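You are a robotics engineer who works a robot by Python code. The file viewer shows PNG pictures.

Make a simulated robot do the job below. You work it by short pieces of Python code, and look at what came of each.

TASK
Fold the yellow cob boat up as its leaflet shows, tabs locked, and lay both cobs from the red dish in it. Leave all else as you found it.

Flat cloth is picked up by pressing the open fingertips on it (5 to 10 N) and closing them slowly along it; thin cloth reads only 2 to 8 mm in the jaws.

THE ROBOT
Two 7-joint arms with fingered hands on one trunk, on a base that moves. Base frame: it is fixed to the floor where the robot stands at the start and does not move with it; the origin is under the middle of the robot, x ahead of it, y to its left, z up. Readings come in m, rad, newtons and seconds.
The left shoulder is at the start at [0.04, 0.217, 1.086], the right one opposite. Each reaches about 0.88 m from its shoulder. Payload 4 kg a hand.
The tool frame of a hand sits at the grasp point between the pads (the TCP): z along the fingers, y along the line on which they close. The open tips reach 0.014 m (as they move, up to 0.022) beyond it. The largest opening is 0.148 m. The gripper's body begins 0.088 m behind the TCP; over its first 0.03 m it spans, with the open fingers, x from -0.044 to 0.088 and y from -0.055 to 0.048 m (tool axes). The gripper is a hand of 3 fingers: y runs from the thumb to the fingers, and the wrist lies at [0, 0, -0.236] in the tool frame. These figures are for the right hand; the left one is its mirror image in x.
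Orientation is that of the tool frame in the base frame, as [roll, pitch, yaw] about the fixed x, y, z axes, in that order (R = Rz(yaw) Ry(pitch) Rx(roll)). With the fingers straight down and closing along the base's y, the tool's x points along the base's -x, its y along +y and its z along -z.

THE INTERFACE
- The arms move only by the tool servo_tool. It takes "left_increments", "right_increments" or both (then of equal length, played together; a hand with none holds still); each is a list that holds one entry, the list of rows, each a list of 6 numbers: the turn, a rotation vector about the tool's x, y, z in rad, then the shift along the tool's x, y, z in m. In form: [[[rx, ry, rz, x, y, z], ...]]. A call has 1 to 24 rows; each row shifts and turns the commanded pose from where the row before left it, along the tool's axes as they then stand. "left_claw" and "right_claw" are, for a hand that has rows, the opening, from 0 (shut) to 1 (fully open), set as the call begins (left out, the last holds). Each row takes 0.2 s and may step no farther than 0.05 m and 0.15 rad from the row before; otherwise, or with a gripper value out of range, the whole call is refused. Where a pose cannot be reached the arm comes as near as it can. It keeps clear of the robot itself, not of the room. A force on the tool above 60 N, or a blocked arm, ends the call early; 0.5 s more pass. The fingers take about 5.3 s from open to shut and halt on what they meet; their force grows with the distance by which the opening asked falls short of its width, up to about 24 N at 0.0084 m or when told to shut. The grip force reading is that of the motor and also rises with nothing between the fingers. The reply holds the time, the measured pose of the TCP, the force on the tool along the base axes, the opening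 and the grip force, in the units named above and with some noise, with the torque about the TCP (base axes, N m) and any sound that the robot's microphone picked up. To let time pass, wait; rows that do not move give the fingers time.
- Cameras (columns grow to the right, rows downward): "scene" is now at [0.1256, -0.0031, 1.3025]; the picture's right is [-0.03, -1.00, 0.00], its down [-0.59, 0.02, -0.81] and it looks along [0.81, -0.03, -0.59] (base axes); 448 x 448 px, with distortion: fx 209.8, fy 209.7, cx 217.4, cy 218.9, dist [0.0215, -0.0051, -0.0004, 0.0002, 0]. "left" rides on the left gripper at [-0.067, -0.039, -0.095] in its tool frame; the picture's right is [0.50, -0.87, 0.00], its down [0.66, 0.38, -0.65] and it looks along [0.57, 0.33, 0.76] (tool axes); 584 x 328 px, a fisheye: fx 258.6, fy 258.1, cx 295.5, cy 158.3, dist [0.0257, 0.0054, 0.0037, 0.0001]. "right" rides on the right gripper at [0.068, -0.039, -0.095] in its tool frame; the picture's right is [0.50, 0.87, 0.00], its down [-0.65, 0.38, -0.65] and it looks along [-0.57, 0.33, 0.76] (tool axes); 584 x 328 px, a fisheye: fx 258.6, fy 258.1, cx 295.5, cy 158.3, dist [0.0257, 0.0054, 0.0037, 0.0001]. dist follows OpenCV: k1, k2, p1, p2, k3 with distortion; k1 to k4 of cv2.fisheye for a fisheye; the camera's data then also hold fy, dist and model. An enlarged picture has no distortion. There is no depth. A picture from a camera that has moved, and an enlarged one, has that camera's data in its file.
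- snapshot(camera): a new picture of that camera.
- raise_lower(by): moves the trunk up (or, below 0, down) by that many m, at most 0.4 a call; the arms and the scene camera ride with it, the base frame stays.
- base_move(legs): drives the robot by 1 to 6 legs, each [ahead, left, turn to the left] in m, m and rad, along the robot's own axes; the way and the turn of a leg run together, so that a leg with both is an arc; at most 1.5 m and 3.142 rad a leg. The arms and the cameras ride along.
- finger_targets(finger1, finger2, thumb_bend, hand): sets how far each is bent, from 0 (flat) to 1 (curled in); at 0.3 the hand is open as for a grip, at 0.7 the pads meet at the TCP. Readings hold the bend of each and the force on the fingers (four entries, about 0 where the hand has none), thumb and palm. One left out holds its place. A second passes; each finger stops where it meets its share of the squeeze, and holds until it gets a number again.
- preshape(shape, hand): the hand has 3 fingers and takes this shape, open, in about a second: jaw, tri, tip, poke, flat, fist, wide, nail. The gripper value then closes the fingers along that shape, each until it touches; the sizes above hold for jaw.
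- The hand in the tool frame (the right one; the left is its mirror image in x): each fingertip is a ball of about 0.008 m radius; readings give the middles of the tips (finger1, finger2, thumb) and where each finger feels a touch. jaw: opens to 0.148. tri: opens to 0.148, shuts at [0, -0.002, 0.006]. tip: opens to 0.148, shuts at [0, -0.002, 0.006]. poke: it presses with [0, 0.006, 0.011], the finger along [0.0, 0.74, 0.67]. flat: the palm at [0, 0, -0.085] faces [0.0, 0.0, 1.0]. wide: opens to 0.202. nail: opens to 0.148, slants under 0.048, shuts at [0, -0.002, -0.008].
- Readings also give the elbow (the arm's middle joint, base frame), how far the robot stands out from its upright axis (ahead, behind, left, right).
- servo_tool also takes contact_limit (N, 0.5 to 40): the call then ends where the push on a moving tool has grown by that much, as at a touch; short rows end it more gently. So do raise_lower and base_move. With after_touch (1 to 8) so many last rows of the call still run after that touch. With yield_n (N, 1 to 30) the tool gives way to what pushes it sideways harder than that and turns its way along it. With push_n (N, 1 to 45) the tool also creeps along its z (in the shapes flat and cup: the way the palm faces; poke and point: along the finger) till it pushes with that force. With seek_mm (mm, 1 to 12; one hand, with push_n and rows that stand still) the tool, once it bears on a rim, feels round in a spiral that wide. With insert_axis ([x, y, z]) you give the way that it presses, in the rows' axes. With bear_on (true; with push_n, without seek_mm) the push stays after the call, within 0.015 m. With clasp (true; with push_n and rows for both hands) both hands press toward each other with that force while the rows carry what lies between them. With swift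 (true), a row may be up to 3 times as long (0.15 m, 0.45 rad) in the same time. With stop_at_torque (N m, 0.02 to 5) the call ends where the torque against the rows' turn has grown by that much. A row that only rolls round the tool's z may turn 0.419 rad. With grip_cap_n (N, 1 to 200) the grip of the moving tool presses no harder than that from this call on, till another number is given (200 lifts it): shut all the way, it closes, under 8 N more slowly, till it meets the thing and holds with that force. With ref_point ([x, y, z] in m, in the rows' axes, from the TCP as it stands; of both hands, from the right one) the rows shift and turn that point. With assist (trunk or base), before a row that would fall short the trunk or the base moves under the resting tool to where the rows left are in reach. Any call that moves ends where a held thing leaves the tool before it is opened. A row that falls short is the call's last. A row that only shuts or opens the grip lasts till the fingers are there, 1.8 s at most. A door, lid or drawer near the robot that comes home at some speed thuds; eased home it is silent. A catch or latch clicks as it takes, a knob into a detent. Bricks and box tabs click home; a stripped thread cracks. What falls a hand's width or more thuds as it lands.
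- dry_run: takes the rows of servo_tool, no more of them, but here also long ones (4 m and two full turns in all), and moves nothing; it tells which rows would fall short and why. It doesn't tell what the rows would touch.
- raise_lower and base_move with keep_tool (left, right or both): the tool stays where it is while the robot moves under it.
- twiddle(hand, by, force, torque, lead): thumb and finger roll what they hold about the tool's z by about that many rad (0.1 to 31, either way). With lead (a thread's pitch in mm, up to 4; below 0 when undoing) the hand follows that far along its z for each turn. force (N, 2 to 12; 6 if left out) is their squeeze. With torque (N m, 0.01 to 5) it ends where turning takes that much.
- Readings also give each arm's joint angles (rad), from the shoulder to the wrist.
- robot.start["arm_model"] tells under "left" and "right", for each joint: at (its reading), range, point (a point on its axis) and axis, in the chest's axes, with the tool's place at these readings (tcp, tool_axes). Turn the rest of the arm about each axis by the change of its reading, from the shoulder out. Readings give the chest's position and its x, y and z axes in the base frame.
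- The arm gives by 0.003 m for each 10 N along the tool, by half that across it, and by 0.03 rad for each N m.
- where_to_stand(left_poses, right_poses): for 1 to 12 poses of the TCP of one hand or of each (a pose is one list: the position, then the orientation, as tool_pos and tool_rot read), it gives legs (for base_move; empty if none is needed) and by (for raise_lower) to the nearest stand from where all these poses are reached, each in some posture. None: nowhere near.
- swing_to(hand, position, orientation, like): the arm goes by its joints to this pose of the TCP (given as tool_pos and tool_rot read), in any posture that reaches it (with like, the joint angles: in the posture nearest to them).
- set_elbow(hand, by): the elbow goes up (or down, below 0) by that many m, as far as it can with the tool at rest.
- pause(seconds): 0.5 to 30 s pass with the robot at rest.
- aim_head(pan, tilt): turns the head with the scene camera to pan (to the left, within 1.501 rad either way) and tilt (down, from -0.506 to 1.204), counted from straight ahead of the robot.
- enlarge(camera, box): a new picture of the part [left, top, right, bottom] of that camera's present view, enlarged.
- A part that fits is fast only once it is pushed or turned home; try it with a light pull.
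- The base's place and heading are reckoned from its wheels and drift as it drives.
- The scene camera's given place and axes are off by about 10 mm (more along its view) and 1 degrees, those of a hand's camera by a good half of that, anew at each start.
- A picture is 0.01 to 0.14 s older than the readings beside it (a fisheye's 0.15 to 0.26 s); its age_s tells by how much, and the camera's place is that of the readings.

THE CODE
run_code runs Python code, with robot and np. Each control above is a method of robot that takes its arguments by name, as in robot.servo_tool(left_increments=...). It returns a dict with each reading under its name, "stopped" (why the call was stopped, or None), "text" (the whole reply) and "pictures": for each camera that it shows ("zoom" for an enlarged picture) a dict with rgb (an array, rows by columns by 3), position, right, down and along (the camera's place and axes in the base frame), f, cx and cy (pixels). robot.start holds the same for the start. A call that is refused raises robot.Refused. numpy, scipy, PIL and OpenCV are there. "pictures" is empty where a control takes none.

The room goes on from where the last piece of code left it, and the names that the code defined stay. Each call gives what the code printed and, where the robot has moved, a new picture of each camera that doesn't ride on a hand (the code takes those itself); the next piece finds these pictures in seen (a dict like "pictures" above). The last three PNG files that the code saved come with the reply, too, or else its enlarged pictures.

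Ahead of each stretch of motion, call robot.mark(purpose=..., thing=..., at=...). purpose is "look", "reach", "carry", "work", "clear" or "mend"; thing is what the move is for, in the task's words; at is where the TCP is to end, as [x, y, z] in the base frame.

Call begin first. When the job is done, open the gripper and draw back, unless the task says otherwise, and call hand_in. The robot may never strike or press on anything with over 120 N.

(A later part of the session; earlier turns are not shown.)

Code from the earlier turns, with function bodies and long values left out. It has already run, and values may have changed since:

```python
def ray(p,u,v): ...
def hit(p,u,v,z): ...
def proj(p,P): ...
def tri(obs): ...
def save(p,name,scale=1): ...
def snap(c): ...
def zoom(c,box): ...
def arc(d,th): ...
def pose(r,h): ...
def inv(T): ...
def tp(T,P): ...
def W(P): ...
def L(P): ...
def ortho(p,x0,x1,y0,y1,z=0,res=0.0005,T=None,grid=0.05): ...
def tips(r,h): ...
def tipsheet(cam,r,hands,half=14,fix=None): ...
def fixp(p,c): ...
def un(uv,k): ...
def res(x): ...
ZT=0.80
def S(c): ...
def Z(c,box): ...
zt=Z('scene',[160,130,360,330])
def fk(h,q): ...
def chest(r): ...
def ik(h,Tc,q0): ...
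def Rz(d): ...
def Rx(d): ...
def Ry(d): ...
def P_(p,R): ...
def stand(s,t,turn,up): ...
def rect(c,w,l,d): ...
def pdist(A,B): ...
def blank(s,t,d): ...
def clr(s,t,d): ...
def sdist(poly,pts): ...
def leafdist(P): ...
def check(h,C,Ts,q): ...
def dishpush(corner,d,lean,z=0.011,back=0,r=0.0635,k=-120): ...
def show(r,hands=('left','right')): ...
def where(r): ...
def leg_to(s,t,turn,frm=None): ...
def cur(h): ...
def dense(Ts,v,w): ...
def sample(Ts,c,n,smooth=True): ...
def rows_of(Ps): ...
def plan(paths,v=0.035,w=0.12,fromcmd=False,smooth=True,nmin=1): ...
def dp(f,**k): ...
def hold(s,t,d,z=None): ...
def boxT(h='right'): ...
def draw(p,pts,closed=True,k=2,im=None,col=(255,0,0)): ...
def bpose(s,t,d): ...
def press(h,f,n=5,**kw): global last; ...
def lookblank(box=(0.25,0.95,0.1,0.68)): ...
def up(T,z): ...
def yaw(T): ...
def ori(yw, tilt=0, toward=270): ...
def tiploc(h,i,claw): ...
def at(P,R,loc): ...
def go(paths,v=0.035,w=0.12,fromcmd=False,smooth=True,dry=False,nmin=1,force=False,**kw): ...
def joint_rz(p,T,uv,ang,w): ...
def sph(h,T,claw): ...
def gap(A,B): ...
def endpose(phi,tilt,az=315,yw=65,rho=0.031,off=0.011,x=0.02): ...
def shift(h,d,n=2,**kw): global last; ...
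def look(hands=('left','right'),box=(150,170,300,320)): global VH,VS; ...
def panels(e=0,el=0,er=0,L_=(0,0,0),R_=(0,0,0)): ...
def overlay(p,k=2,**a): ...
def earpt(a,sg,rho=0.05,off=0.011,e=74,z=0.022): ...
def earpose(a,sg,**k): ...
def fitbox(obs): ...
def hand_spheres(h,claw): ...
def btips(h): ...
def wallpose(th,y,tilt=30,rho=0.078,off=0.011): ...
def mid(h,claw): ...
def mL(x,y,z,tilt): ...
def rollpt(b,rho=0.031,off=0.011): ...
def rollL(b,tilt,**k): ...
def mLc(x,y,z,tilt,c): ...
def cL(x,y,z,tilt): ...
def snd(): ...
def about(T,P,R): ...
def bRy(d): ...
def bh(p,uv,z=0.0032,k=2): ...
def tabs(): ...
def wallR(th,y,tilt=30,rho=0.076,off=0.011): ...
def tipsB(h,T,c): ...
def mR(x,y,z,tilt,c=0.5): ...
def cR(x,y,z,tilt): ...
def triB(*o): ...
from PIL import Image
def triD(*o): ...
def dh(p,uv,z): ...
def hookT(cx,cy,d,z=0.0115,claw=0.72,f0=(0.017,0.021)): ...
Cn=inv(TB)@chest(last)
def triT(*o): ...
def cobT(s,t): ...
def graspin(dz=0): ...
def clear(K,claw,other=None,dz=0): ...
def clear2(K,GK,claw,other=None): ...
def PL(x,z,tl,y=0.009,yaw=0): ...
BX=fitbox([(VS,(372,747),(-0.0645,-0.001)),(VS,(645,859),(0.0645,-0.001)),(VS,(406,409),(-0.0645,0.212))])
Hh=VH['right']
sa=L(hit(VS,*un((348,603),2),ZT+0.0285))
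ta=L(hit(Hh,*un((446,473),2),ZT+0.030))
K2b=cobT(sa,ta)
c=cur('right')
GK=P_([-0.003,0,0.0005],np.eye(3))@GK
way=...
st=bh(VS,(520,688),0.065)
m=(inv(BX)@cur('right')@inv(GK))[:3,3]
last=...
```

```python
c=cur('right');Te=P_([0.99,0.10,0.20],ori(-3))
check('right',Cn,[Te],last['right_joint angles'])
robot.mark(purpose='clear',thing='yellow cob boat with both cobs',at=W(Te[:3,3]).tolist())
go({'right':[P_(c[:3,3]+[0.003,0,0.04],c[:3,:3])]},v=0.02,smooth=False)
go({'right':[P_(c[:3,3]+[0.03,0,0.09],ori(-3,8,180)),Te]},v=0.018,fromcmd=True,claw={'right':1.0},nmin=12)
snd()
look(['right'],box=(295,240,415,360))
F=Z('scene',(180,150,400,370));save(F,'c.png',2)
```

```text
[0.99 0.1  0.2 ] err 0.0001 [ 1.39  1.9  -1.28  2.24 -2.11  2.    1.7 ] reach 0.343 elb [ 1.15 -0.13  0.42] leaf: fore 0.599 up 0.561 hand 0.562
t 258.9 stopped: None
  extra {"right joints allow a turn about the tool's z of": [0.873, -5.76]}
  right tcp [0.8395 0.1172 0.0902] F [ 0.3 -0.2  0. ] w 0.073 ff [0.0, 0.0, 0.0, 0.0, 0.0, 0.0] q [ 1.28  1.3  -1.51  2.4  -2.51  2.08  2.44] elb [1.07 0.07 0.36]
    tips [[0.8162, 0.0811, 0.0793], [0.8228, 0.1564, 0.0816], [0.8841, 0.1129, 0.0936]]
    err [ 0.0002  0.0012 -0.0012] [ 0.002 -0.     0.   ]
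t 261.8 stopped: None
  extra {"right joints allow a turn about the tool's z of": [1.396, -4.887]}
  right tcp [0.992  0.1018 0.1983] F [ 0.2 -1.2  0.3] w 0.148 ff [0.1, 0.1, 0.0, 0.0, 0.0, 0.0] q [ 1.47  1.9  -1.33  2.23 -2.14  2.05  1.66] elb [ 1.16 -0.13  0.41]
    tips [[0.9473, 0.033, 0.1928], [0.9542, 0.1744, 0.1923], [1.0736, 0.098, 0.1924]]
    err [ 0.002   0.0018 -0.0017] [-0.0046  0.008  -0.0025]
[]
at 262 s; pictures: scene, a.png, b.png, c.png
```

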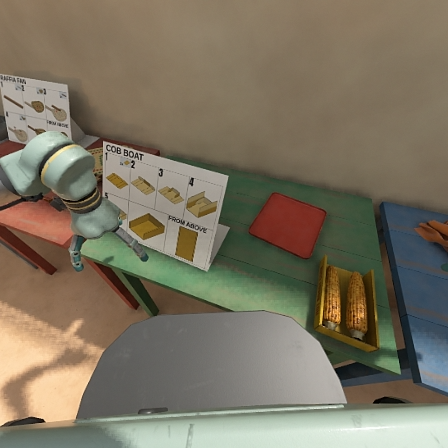

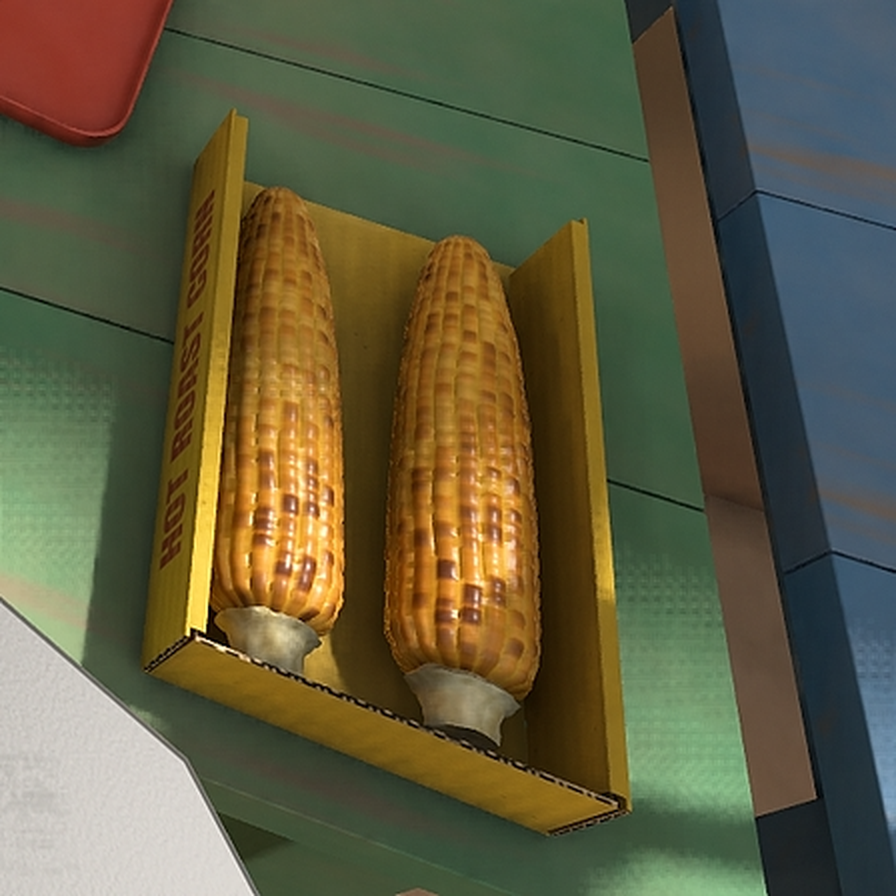

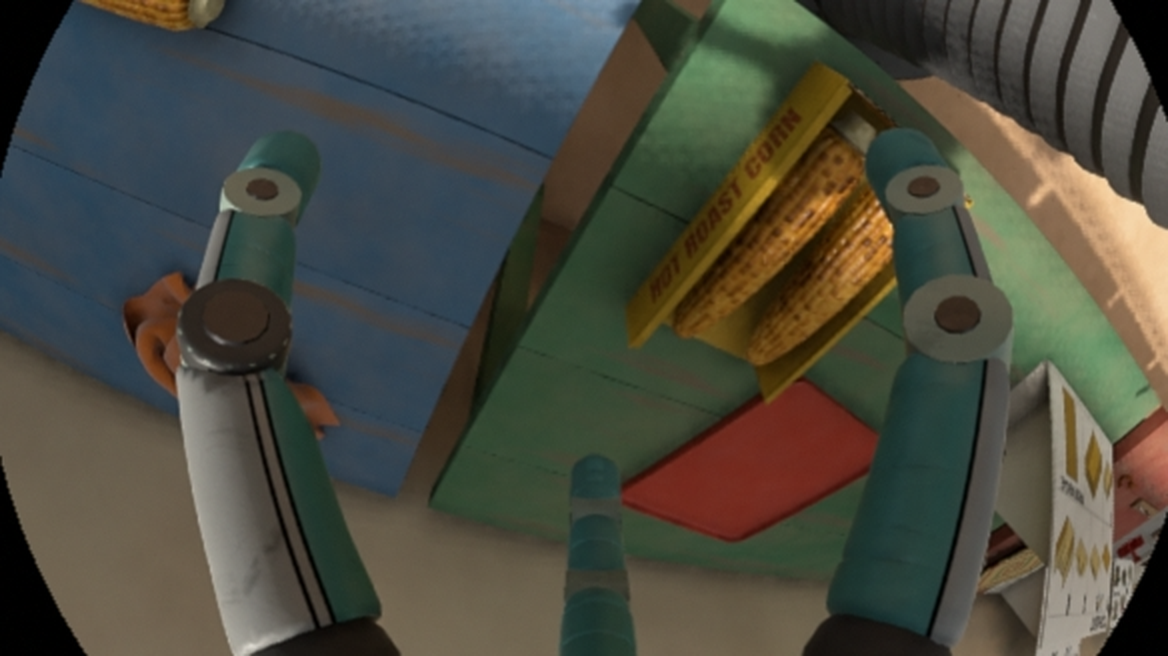

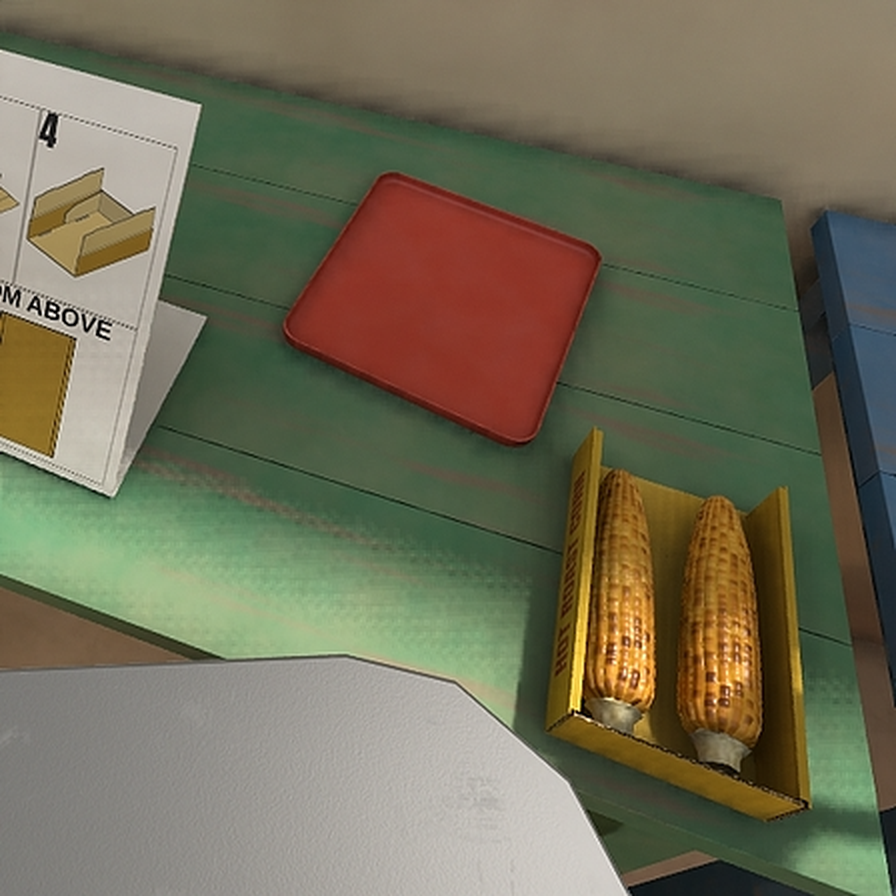

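```python
BX=fitbox([(VS,(142,669),(-0.0645,-0.001)),(VS,(553,837),(0.0645,-0.001)),(VS,(194,163),(-0.0645,0.212))])
print('wall tops',[bh(VS,uv,0.0455).round(4).tolist() for uv in [(191,635),(232,109),(584,219),(632,812)]])
print('right flap foot',[bh(VS,uv).round(4).tolist() for uv in [(527,755),(513,272)]])
Hh=VH['right'];print('left flap foot',bh(Hh,(757,368)).round(4))
print('cob tips',triB((VS,(278,192)),(Hh,(755,361))),triB((VS,(458,241)),(Hh,(679,334))))
o1=ortho(F,0.40,0.95,0.0,0.55,0.013,0.0009);o2=ortho(zt,0.40,0.95,0.0,0.55,0.013,0.0009);Image.fromarray(np.hstack([o1,o2])).save('a.png')
a=Z('right',(300,110,450,220));save(a,'b.png',2)
```

```text
box [0.818  0.0212] -2.8638744805922918 0.00033944269178635966
wall tops [[-0.0633, -0.0005, 0.0445], [-0.0651, 0.212, 0.0445], [0.0641, 0.2125, 0.0445], [0.065, -0.0011, 0.0445]]
right flap foot [[0.0572, 0.0211, 0.0022], [0.0592, 0.2088, 0.0022]]
left flap foot [-0.0636  0.2128  0.0022]
cob tips (array([-0.0381,  0.195 ,  0.0223]), [[-0.2, 0.7], [-0.2, 0.4]]) (array([0.0305, 0.2022, 0.02  ]), [[0.0, -0.3], [0.0, -0.1]])
at 262 s; pictures: a.png, b.png
```

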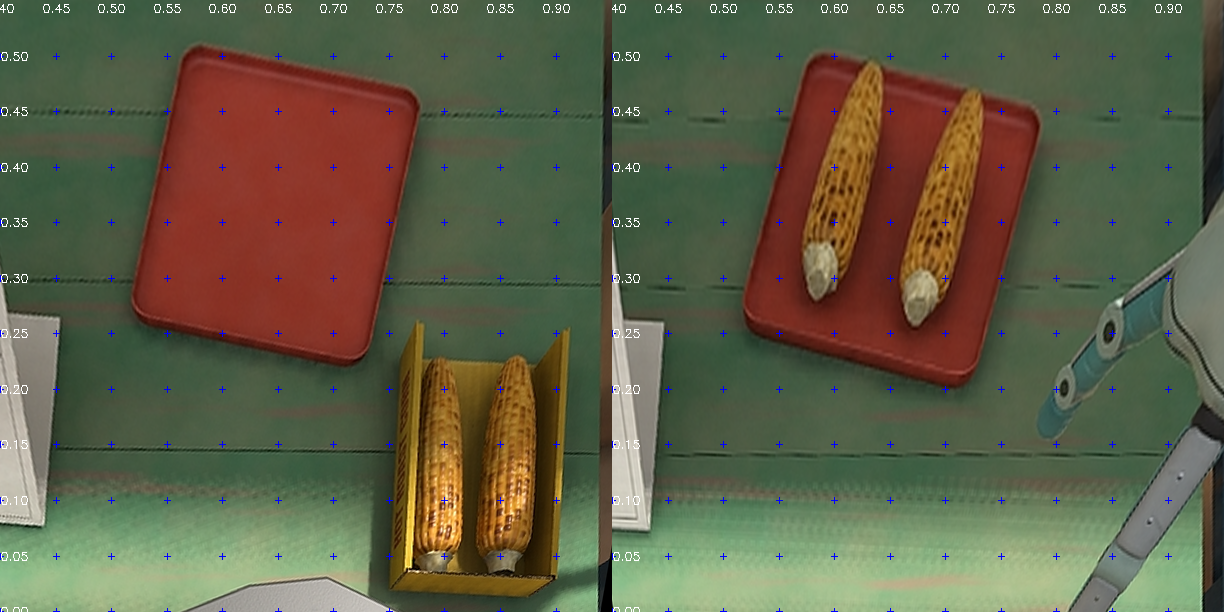

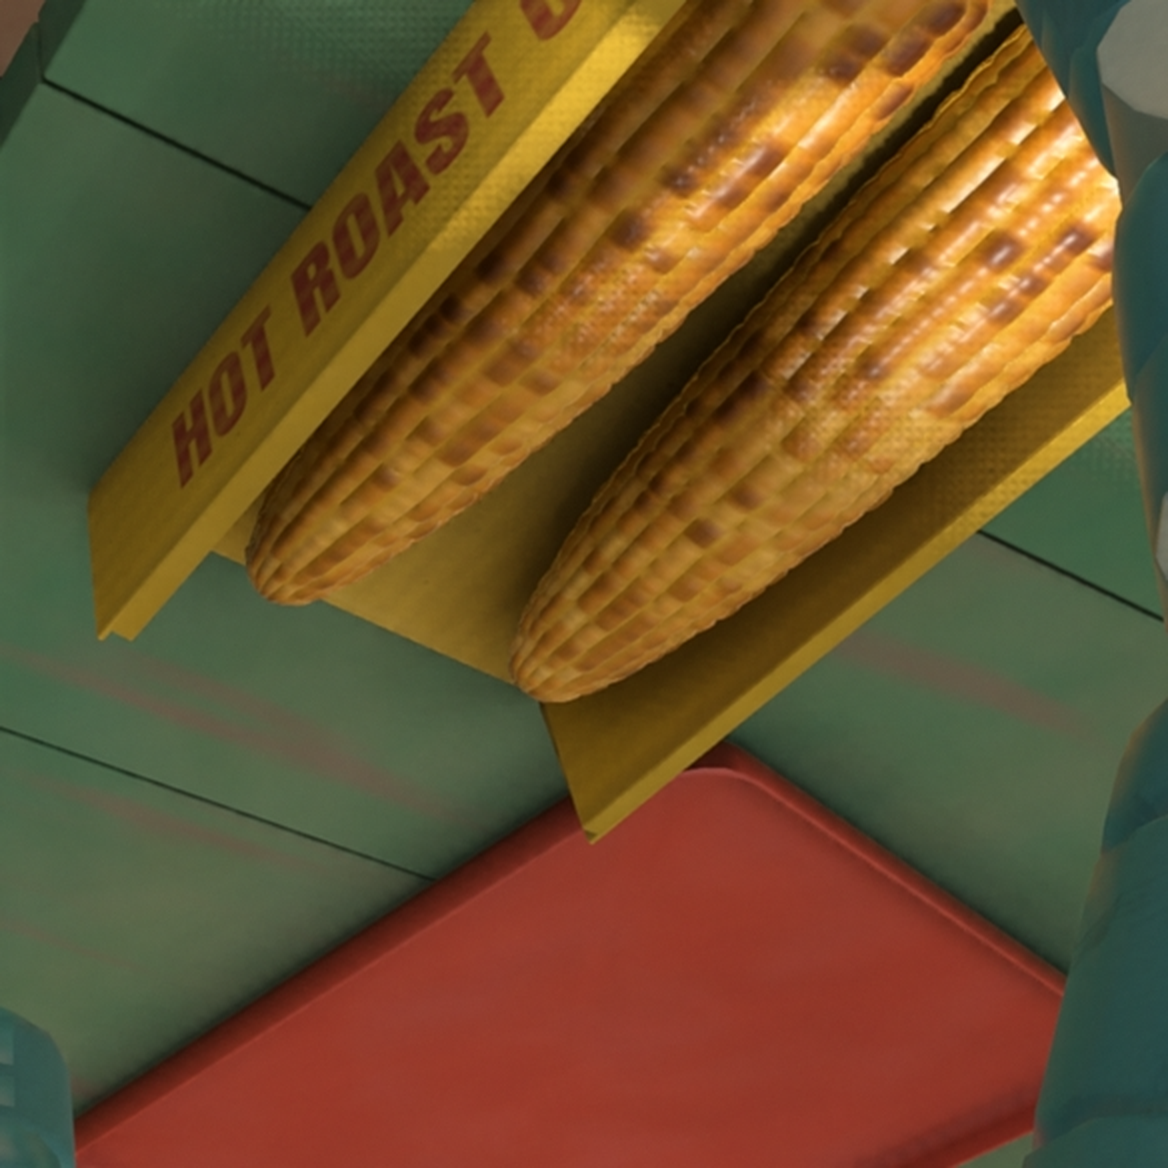

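Request:
hand_in()

```text
Handed in.
```

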